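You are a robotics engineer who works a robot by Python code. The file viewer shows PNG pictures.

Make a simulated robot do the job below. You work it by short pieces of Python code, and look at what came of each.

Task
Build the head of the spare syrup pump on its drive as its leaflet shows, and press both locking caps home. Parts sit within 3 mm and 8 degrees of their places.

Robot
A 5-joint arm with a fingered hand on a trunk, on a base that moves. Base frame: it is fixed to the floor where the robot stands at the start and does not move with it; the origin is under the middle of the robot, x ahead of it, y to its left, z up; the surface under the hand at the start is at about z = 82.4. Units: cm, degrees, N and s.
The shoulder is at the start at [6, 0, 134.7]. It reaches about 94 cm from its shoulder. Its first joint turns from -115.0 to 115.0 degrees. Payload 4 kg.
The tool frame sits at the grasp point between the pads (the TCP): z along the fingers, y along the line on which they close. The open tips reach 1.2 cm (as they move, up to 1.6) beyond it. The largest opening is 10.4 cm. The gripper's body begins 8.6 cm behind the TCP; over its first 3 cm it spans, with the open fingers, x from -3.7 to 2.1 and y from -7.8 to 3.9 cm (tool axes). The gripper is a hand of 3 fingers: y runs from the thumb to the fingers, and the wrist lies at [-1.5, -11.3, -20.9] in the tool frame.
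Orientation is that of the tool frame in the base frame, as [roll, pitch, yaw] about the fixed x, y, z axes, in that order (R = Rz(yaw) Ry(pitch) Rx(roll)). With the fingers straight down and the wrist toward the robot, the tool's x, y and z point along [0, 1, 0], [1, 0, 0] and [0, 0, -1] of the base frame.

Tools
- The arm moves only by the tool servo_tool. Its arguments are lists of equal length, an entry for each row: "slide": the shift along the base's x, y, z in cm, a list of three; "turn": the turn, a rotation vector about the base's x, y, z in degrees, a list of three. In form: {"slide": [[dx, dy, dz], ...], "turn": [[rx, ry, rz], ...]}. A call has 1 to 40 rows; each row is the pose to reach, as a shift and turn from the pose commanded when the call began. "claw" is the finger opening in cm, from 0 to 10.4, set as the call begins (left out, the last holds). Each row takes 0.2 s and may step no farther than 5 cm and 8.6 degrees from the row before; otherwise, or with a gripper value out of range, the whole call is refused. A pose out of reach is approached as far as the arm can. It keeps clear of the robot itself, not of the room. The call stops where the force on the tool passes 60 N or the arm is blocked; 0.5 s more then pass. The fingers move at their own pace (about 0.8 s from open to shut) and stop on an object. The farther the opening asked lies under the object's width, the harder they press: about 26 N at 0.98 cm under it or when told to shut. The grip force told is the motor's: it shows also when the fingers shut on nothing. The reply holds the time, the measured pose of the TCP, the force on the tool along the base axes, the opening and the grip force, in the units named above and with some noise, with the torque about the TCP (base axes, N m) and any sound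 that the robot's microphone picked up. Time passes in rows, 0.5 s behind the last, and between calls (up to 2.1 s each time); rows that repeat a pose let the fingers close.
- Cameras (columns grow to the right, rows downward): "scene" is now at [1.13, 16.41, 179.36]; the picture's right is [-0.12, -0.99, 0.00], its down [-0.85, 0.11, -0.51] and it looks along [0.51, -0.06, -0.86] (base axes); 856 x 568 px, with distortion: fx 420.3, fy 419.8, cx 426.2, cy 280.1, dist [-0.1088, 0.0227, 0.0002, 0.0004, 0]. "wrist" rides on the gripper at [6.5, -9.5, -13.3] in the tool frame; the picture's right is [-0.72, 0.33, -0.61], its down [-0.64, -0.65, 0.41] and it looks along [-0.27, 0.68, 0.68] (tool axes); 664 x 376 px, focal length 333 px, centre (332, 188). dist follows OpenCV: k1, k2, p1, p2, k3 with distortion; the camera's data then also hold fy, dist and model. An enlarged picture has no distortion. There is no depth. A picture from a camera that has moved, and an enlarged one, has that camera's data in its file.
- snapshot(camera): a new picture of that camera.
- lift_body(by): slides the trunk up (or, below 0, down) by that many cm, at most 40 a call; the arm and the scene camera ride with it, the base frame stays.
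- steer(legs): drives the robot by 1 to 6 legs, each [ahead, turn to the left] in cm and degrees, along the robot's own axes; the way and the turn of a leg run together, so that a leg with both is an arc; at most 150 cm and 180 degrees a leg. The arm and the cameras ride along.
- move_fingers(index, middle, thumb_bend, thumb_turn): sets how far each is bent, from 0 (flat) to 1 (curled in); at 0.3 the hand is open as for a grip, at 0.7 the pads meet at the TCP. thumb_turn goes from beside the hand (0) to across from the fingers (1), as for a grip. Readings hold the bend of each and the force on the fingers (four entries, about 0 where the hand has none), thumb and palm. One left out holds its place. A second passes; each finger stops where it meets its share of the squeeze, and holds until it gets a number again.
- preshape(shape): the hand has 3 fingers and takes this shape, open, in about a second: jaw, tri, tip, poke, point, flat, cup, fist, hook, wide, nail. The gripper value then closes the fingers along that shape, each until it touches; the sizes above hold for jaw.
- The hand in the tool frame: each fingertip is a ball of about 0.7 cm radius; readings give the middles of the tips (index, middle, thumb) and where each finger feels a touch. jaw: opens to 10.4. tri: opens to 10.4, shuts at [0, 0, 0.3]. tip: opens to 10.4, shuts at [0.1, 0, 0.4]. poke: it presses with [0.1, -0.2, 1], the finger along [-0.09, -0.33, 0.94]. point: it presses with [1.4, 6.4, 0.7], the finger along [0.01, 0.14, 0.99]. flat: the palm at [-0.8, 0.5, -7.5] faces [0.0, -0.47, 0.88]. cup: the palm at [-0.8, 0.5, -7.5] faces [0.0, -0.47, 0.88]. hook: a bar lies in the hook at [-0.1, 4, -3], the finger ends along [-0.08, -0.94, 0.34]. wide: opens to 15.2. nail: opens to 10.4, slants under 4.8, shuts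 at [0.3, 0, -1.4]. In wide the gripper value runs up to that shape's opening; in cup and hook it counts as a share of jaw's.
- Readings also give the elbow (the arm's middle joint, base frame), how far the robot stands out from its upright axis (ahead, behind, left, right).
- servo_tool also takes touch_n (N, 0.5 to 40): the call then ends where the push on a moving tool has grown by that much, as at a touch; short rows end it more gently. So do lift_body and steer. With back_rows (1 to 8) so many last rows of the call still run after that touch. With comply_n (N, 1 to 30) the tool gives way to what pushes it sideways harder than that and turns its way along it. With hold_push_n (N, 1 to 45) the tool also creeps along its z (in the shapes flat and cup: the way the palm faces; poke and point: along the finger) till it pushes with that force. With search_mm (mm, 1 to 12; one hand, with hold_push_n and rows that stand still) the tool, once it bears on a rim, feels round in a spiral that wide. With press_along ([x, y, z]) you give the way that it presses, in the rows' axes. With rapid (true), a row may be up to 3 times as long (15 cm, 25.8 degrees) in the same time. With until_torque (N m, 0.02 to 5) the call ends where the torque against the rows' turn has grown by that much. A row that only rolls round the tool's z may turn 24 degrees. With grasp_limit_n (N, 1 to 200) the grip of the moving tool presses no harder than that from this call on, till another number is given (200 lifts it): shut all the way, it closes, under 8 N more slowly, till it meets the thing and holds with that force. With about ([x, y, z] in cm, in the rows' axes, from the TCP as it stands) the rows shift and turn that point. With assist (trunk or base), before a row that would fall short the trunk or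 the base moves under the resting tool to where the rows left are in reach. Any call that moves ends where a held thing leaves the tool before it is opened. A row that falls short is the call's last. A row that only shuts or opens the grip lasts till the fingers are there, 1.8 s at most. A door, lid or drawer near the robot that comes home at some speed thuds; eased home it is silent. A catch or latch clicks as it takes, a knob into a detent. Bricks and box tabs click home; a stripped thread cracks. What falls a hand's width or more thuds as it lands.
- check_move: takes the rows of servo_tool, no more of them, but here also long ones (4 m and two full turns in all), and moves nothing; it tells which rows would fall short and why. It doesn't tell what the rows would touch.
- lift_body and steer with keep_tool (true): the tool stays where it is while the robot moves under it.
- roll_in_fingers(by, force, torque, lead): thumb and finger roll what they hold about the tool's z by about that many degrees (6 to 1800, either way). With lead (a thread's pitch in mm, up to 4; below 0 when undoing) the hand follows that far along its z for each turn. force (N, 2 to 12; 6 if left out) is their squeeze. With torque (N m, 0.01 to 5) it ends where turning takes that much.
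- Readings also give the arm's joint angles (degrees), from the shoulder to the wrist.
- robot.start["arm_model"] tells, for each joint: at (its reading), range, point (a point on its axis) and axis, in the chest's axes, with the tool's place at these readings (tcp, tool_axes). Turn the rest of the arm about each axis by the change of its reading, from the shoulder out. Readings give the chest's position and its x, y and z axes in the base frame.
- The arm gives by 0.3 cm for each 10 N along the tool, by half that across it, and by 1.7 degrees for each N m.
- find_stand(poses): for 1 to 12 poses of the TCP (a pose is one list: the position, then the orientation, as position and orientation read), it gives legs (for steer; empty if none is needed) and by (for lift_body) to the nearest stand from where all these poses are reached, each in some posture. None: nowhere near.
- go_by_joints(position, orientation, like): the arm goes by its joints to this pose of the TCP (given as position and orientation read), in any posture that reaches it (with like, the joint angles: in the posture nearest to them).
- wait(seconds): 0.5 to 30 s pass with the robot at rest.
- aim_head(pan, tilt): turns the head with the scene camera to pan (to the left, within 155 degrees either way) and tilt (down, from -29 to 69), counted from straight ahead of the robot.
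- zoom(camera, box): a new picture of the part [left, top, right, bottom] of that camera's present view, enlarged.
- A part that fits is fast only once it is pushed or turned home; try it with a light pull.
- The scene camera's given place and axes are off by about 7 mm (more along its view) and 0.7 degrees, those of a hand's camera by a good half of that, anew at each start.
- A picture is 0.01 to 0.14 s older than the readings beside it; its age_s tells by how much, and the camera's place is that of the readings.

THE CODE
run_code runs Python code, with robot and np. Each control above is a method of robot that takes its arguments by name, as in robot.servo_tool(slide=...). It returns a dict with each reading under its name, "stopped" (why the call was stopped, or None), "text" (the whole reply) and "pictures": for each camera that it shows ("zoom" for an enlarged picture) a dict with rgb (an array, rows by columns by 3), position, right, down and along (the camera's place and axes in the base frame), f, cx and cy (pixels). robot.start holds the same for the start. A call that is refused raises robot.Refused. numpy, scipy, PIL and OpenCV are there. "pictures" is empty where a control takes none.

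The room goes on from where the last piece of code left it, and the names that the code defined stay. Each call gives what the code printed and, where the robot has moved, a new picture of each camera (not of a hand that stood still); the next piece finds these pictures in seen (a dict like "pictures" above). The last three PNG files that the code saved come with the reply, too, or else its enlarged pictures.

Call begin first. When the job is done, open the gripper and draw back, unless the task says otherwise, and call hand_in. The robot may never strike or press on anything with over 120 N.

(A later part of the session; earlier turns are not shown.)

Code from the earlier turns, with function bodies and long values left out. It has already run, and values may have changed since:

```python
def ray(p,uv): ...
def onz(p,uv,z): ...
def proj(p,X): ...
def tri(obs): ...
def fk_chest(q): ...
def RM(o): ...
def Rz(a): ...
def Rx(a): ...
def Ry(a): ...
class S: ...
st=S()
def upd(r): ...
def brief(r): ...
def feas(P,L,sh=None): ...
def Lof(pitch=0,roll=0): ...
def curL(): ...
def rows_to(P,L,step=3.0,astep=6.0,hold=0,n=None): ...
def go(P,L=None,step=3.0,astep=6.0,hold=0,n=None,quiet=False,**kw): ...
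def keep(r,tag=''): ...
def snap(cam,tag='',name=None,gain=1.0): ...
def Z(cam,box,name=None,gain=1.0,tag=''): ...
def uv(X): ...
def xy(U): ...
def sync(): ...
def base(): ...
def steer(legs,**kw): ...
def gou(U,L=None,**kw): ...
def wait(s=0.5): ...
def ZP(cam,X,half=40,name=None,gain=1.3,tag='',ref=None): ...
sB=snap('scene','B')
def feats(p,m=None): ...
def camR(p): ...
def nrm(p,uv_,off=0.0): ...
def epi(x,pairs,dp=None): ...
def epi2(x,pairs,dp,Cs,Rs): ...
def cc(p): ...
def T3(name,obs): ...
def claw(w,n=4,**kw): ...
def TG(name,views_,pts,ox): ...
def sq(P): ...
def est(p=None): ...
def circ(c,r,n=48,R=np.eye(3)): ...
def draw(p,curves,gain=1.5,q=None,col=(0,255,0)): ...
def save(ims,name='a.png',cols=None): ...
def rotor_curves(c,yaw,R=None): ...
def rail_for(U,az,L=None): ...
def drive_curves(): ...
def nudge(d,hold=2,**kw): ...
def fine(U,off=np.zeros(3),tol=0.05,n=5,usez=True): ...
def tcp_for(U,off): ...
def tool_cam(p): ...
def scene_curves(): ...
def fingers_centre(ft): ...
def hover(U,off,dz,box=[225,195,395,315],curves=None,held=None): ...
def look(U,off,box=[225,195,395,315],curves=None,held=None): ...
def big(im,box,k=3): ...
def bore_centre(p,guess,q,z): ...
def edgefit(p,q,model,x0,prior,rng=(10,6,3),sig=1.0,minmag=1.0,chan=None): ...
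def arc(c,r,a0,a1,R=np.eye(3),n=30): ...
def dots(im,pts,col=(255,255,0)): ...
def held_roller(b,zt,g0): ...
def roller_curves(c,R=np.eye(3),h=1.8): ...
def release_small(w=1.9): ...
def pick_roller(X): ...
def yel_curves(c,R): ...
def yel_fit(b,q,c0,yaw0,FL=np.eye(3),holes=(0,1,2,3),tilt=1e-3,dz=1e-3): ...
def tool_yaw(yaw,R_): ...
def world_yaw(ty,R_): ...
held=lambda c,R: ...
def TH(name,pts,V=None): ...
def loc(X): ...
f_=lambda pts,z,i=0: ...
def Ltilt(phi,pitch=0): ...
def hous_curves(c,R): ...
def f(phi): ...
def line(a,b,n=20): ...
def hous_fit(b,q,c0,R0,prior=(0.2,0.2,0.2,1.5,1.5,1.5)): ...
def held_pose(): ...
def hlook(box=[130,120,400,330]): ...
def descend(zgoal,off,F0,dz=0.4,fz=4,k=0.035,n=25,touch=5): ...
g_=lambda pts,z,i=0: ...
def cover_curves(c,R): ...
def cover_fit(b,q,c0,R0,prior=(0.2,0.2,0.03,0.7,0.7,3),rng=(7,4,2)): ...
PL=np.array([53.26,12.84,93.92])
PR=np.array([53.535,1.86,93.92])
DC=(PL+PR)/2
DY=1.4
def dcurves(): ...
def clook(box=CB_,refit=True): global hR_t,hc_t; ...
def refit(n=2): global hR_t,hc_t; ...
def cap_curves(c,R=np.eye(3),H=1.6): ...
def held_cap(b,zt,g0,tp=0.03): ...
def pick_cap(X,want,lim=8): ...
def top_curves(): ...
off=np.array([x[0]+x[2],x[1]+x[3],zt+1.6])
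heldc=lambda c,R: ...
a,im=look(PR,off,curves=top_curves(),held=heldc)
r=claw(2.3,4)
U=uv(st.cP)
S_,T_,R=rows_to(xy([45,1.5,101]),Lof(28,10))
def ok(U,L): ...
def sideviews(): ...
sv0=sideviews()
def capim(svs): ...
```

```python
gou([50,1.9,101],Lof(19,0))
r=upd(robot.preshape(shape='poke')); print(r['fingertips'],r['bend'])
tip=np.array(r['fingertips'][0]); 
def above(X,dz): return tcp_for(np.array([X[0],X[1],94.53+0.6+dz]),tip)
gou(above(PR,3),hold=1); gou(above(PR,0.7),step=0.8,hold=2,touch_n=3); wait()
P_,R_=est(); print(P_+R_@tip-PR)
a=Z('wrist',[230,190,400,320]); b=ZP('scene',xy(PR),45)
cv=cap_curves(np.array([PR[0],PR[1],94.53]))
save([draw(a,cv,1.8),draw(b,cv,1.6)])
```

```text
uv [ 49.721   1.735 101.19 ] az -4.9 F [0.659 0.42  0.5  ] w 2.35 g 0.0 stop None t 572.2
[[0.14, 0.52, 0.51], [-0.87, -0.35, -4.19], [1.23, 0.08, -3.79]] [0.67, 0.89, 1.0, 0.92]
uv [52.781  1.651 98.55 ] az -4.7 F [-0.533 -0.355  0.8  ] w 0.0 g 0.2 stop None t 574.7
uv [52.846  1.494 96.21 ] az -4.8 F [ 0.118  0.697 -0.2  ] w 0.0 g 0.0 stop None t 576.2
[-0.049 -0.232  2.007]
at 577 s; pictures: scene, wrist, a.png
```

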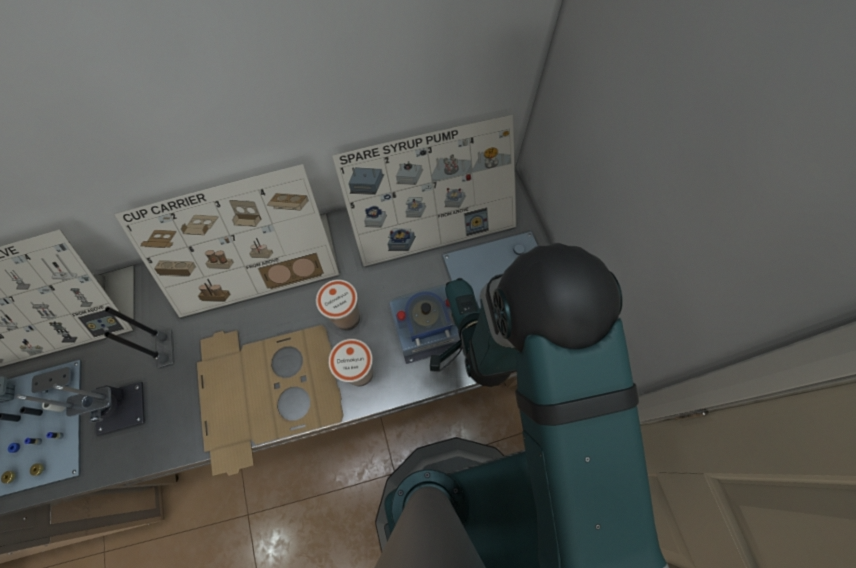

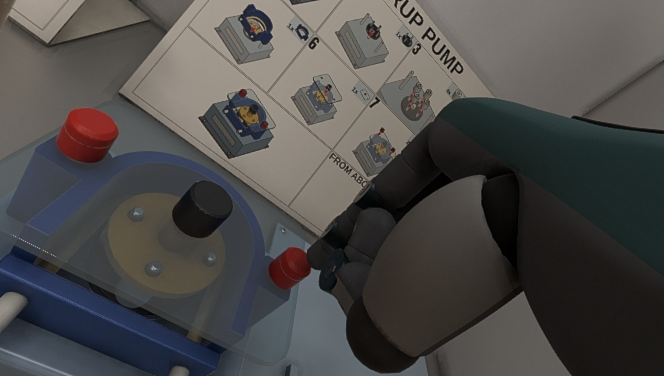

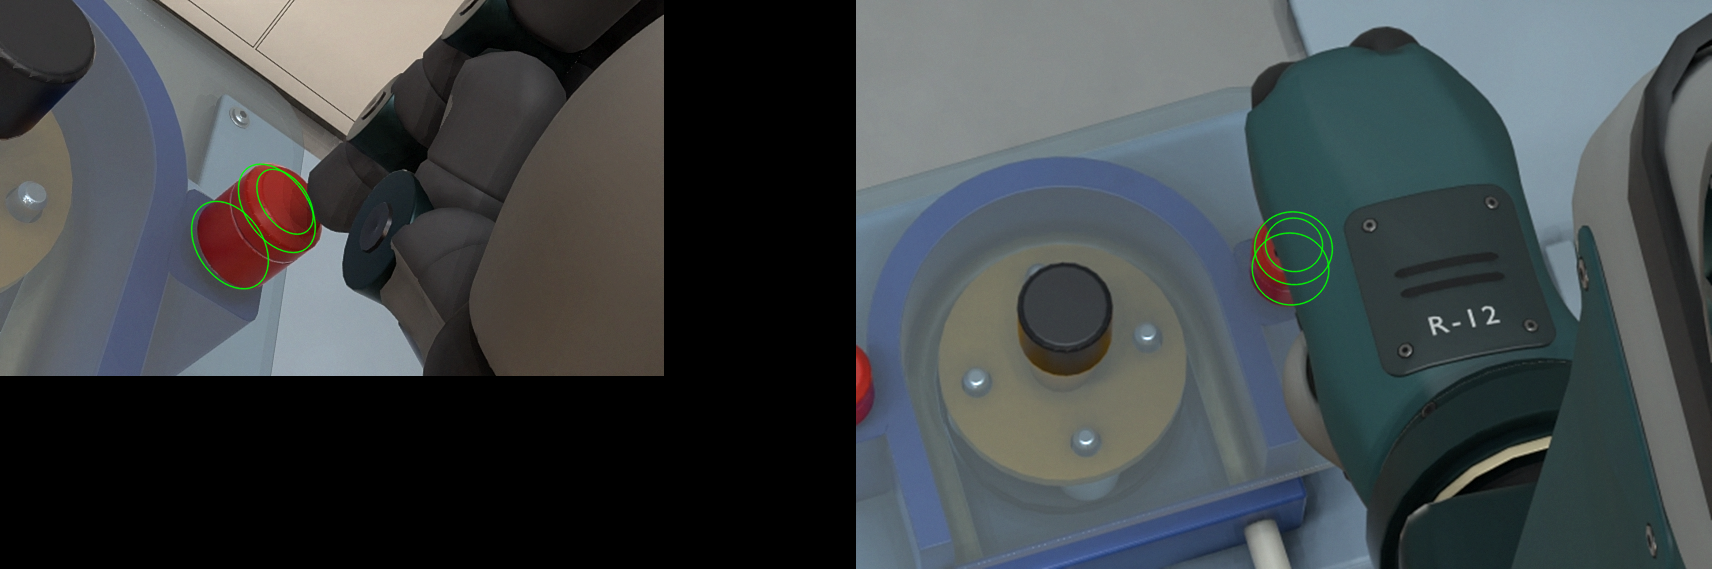

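```python
print(st.r['fingertips']); tip=np.array(st.r['fingertips'][0])
P_,R_=est(); e=PR-(P_+R_@tip); print(e)
nudge([e[0]*0.9,e[1]*0.9,0]); wait()
def extra(r):
    known=('time','position','orientation','contact_force','mean force','ft_torque','gripper_width','grasp_force','shape','bend','finger forces','fingertips','touch','joint angles','elbow','joints allow','trunk travel','robot x','stands out','chest','head pan')
    return [l for l in r['text'].split('\n') if not l.startswith(known)]
def rep(r): print('tip',uv(st.P+st.R@np.array(r['fingertips'][0])),'tcpz',r['position'][2],'F',uv(r.get('mean force',r['contact_force'])),r['finger forces'][:2],r['fingertips'][0],extra(r))
r=nudge([0,0,-1.4],step=0.1,hold=0,touch_n=3); rep(r)
r=nudge([0,0,-1.0],step=0.08,hold=0,touch_n=10); rep(r); rep(wait())
a=Z('wrist',[230,190,400,320]); save([draw(a,cv,1.8),draw(a,[],1.8)])
```

```text
[[0.3, 0.03, 0.32], [-0.88, -0.41, -4.7], [0.62, -0.27, -4.1]]
[ 0.56   0.03  -2.026]
tip [53.421  1.888 95.093] tcpz 95.47 F [-0.14  -1.425  0.9  ] [1.3, 0.1] [0.19, -0.14, 0.35] ["stopped in row 11: the force on the tool changed by as much as was asked; the commanded pose now lies on the row's line, as far along as the tool got"]
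tip [53.582  1.838 95.119] tcpz 95.43 F [-0.302  1.356  2.4  ] [3.0, 0.1] [0.2, 0.17, 0.39] ['heard: snap', "stopped in row 6: the force on the tool changed by as much as was asked; the commanded pose now lies on the row's line, as far along as the tool got"]
tip [53.573  1.809 95.129] tcpz 95.44 F [0.266 0.996 3.01 ] [2.6, 0.0] [0.2, 0.17, 0.39] []
at 583 s; pictures: scene, wrist, a.png
```

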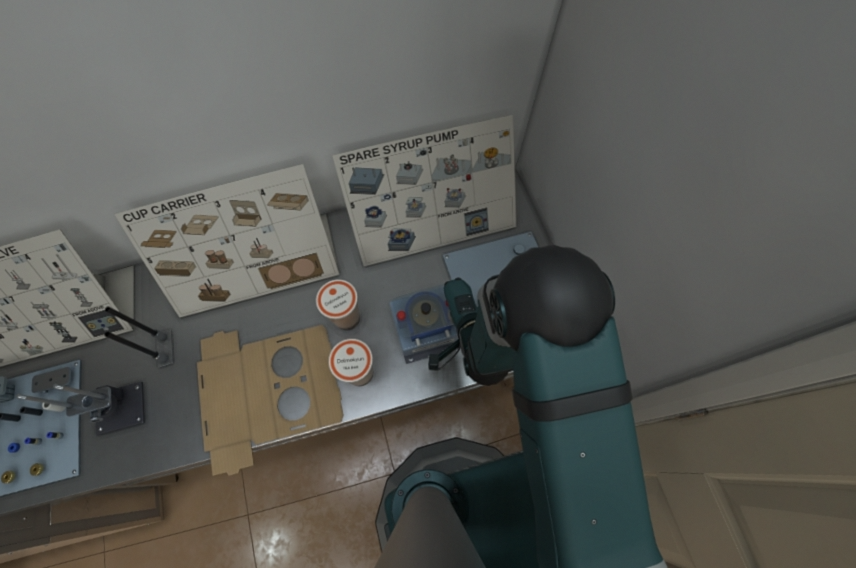

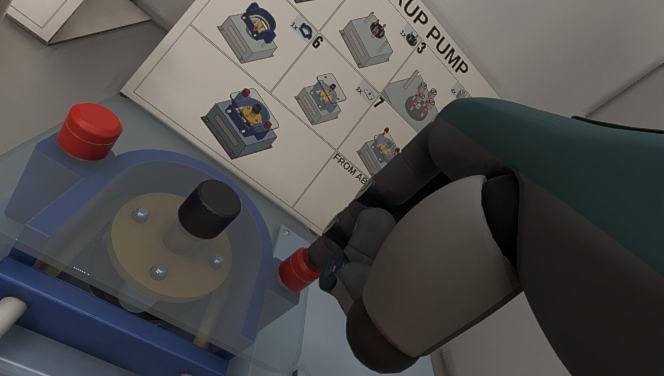

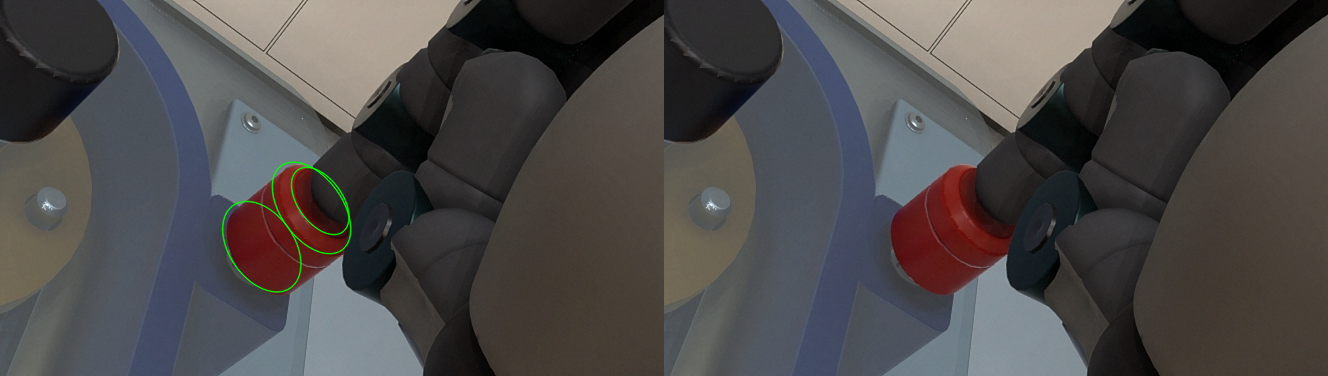

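```python
nudge([0,0,3.5],step=0.8,hold=0)
tip=np.array([0.22,0.0,0.33])
gou(above(PL,3.5),hold=1); gou(above(PL,0.7),step=0.8,hold=2,touch_n=3); wait()
P_,R_=est(); e=PL-(P_+R_@tip); print(e,st.r['fingertips'][0])
nudge([e[0]*0.9,e[1]*0.9,0]); wait()
r=nudge([0,0,-1.4],step=0.1,hold=0,touch_n=3); rep(r)
r=nudge([0,0,-1.0],step=0.08,hold=0,touch_n=10); rep(r); rep(wait())
cv=cap_curves(np.array([PL[0],PL[1],94.53]))
a=Z('wrist',[230,190,400,320]); save([draw(a,cv,1.8),draw(a,[],1.8)])
```

```text
uv [53.424 12.415 98.71 ] az 7.0 F [-0.416  0.343 -0.4  ] w 0.0 g 0.1 stop None t 586.2
uv [53.428 12.592 96.05 ] az 7.3 F [-0.043  0.853 -0.9  ] w 0.0 g 0.1 stop None t 587.8
[-0.128  0.002 -1.778] [0.27, -0.04, 0.21]
tip [53.626 13.    95.197] tcpz 95.42 F [-1.117  0.776 -0.1  ] [0.3, 0.1] [0.27, 0.43, 0.38] ["stopped in row 10: the force on the tool changed by as much as was asked; the commanded pose now lies on the row's line, as far along as the tool got"]
tip [53.335 12.809 95.141] tcpz 95.47 F [ 0.328 -0.945  3.3  ] [3.0, 0.1] [0.16, 0.03, 0.36] ['heard: snap', "stopped in row 7: the force on the tool changed by as much as was asked; the commanded pose now lies on the row's line, as far along as the tool got"]
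tip [53.261 12.78  95.22 ] tcpz 95.55 F [ 0.785 -0.271  2.61 ] [2.6, 0.0] [0.16, 0.03, 0.36] []
at 594 s; pictures: scene, wrist, a.png
```

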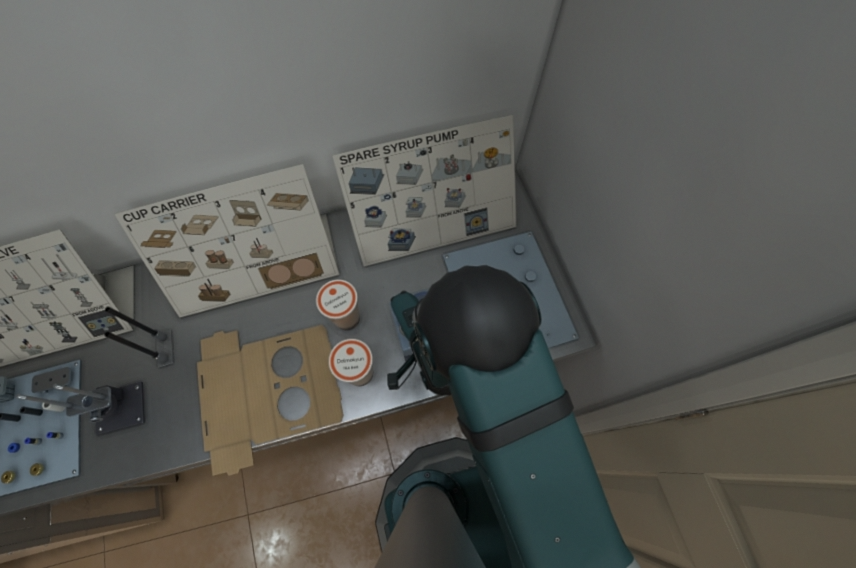

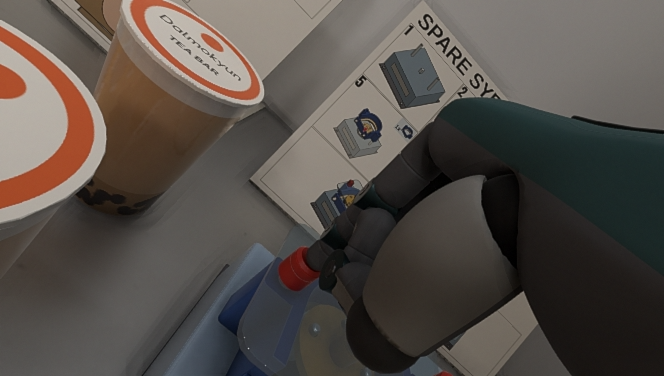

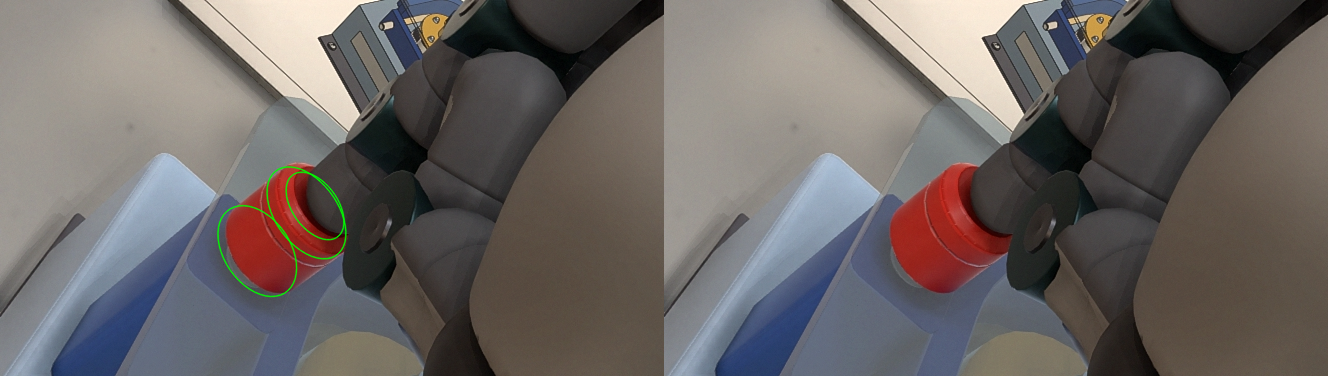

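```python
nudge([0,0,5.5],step=0.9,hold=0)
gou([52,8,103],Lof(0,0))
upd(robot.preshape(shape='tri')); claw(2.6,6)
ims=[]
for X in (PL,PR):
    top=np.array([X[0],X[1],94.53]); T=tcp_for(top,[0.03,0.1,-0.2])
    gou([T[0],T[1],100]); gou(T+[0,0,2.2],step=1,hold=2); wait(); P_,R_=est(); nudge((T+[0,0,2.2]-P_)*0.8)
    r=nudge([0,0,-2.2],step=0.4,touch_n=3); wait(); P_,R_=est(); g=R_.T@(top-P_); print(g,r['stopped'])
    if r['stopped'] or np.linalg.norm(g[:2]-[0.03,0.1])>0.35: break
    claw(0,3,grasp_limit_n=6); r=wait(1); f0=np.array(r['mean force']); print('grip',r['finger forces'],f0)
    r=nudge([0,0,0.5],step=0.05,hold=0,touch_n=2.0); print('pull',r['contact_force'],extra(r))
    r=wait(0.5); print('  mean',np.array(r['mean force'])-f0,'rise',est()[0][2]-P_[2])
    ims.append(draw(Z('wrist',[225,195,395,315]),cap_curves(top),1.8))
    r=claw(2.6,4); print(extra(r))
    nudge([0,0,3],step=0.7,hold=0); U=uv(st.cP); gou([U[0],U[1],100])
save(ims)
```

```text
uv [ 51.949   8.057 102.99 ] az 2.4 F [ 0.107 -0.979 -0.1  ] w 0.0 g 0.1 stop None t 597.4
uv [ 53.175  12.788 100.02 ] az 7.5 F [-0.29   0.407  0.8  ] w 2.7 g 0.1 stop None t 601.8
uv [53.065 12.97  96.35 ] az 7.7 F [-0.259  0.503  0.9  ] w 2.7 g 0.1 stop None t 603.1
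[ 0.084  0.115 -0.108] None
grip [2.3, 2.6, 0.1, 0.1, 2.5, 0.1] [2.11 0.41 0.43]
pull [3.1, 0.3, -0.4] ["stopped in row 5: the force on the tool changed by as much as was asked; the commanded pose now lies on the row's line, as far along as the tool got"]
  mean [ 0.15 -0.42 -0.46] rise -0.063601905974636
[]
uv [ 53.056  12.711 100.09 ] az 7.4 F [-0.442 -0.069 -1.2  ] w 2.43 g 0.1 stop None t 615.0
uv [53.494  2.011 99.98 ] az -4.3 F [-0.347 -0.099  0.9  ] w 2.43 g 0.1 stop None t 616.1
uv [53.277  1.892 96.52 ] az -4.5 F [ 0.849  0.359 -1.4  ] w 2.43 g 0.0 stop None t 617.6
[-0.062  0.106 -0.116] None
grip [2.9, 2.7, 0.0, 0.1, 5.4, 0.0] [-0.7  -0.24 -0.1 ]
pull [-0.6, 0.1, -0.4] ["stopped in row 5: the force on the tool changed by as much as was asked; the commanded pose now lies on the row's line, as far along as the tool got"]
  mean [ 0.31  1.32 -0.46] rise -0.025722809085124254
[]
uv [ 53.675   1.723 100.32 ] az -4.6 F [ 0.168 -0.788  0.3  ] w 2.5 g 0.0 stop None t 629.4
at 629 s; pictures: scene, wrist, a.png
```

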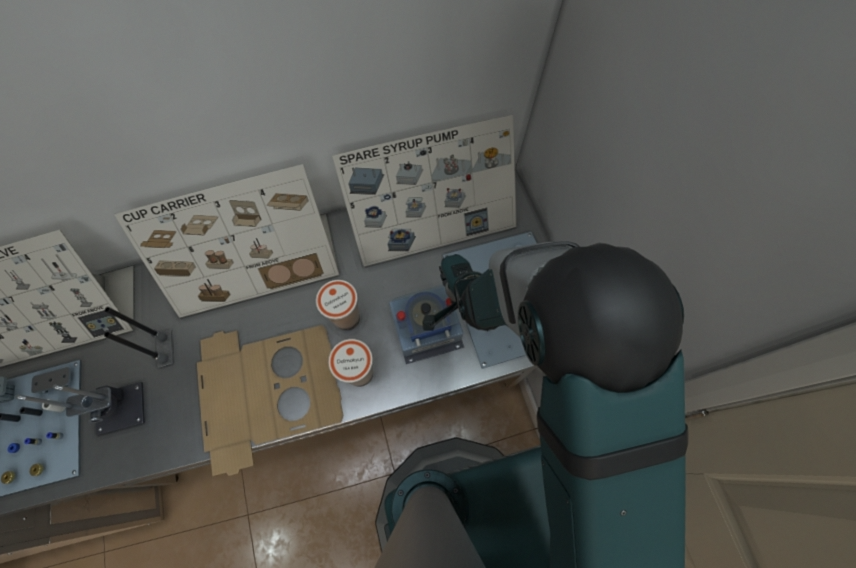

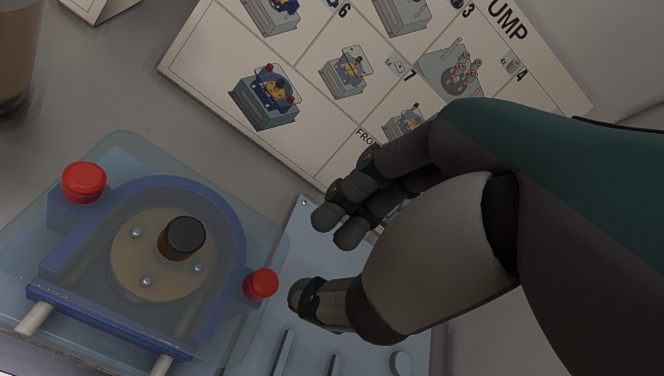

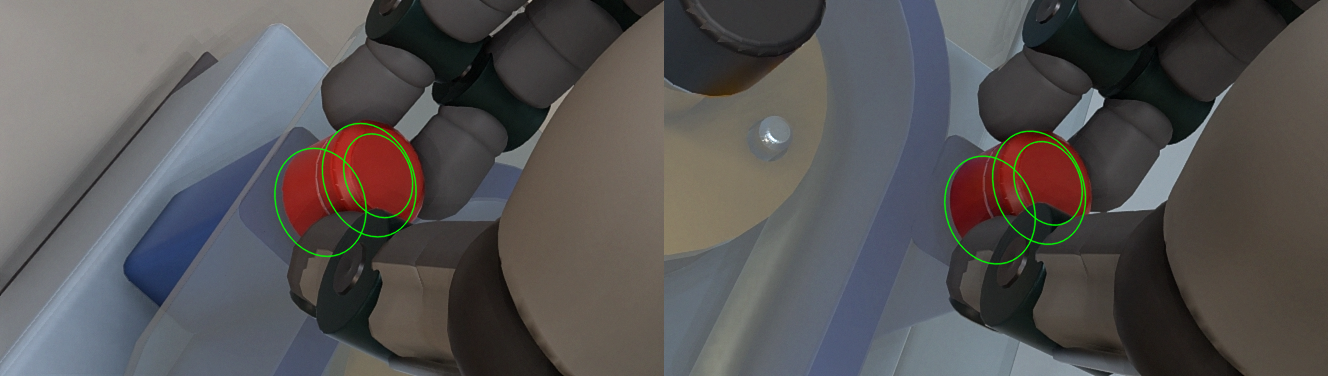

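```python
sv1=sideviews()
gou([51,0,106],Lof(-5,0),hold=2); wait(); top=ZP('wrist',xy([53,7.3,92]),150)
gou([44,-10,110],Lof(0,0))
upd(robot.preshape(shape='jaw')); r=claw(10.4,5,grasp_limit_n=200); brief(r)
fs=ZP('scene',xy([53,7.3,91]),60)
save(capim(sv1)[:2]+[draw(top,cover_curves(np.array([DC[0],DC[1],92.93]),Rz(DY))[2:],1.7),draw(top,[],1.7)],cols=2)
save([draw(fs,[],1.5)],'b.png')
s=snap('scene'); q=cc(s)
print('cups now',onz(q,[(337,298),(351,360)],96.6),'at start',onz(cc(sB),[(377,289),(392,350)],96.6))
```

```text
uv [ 45.258   1.795 101.57 ] az -5.9 F [ 0.043 -0.853 -0.4  ] w 2.5 g 0.0 stop None t 630.5
uv [44.65   1.664 97.38 ] az -6.4 F [-0.758 -0.073  0.8  ] w 2.5 g 0.1 stop None t 631.3
uv [ 45.204   1.592 101.44 ] az -6.1 F [-0.156 -0.16   0.   ] w 2.5 g 0.1 stop None t 632.7
uv [ 51.309  -0.262 106.38 ] az -7.1 F [ 0.191 -0.061  0.6  ] w 2.5 g 0.1 stop None t 634.0
uv [ 44.227 -10.021 110.25 ] az -20.0 F [0.559 0.766 0.   ] w 2.5 g 0.0 stop None t 635.9
t 637.9 P [45.28, 3.89, 110.19] O [179.8, -0.1, 87.2] F [0.1, 0.5, -0.7] T [-0.04, -0.03, 0.01] w 9.76 g 0.0 stop None
cups now [[59.627 25.288 96.6  ]
 [45.658 25.011 96.6  ]] at start [[59.408 25.379 96.6  ]
 [45.53  25.189 96.6  ]]
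at 639 s; pictures: scene, wrist, a.png, b.png
```

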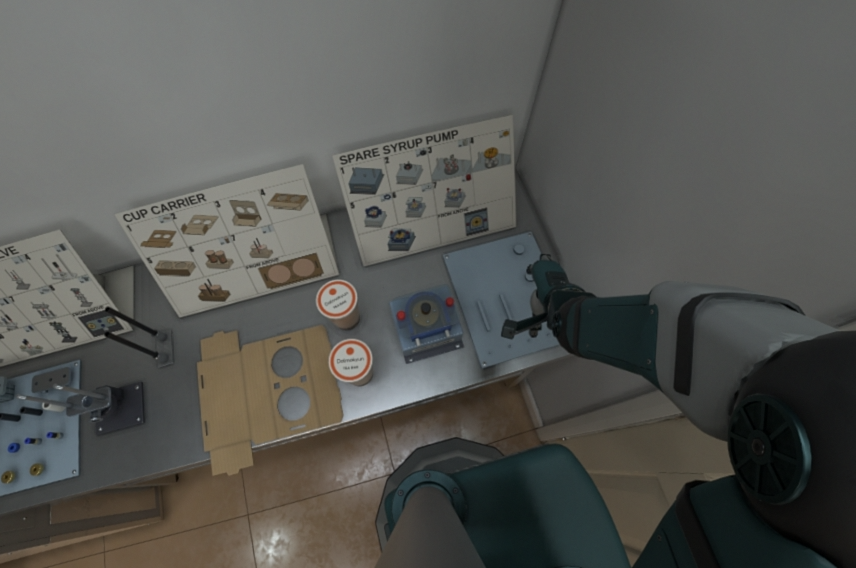

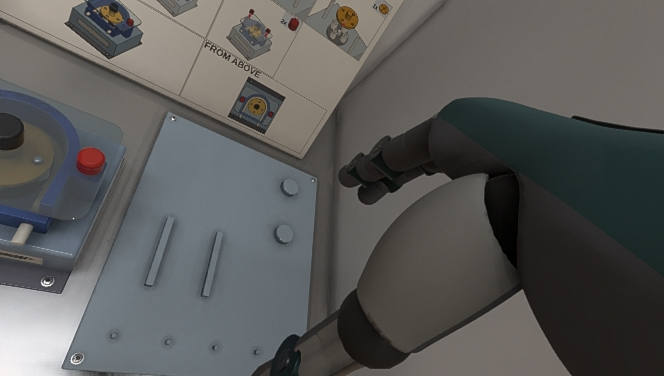

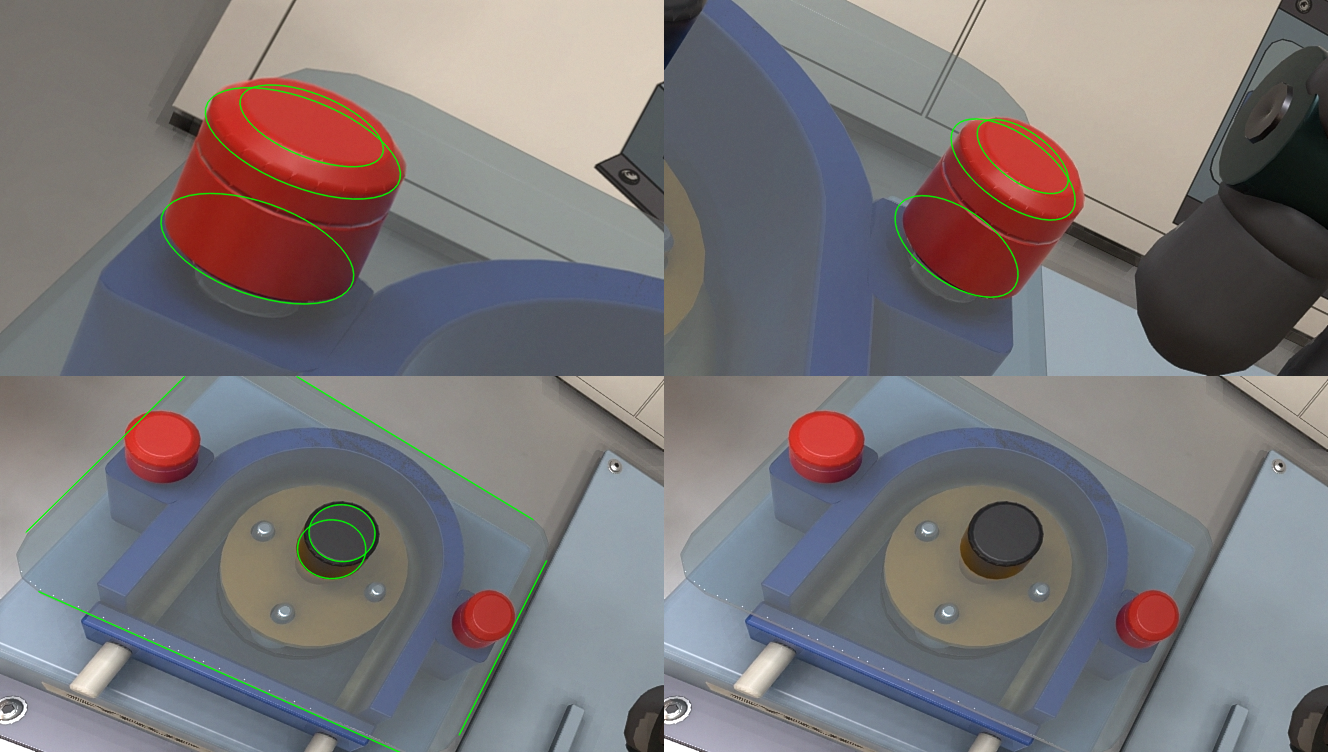

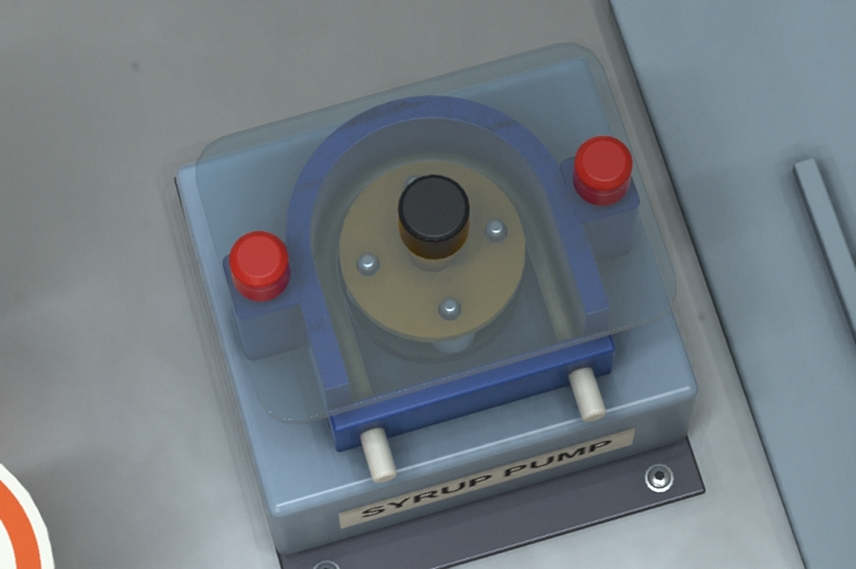

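Request:
hand_in()

```text
Handed in.
```

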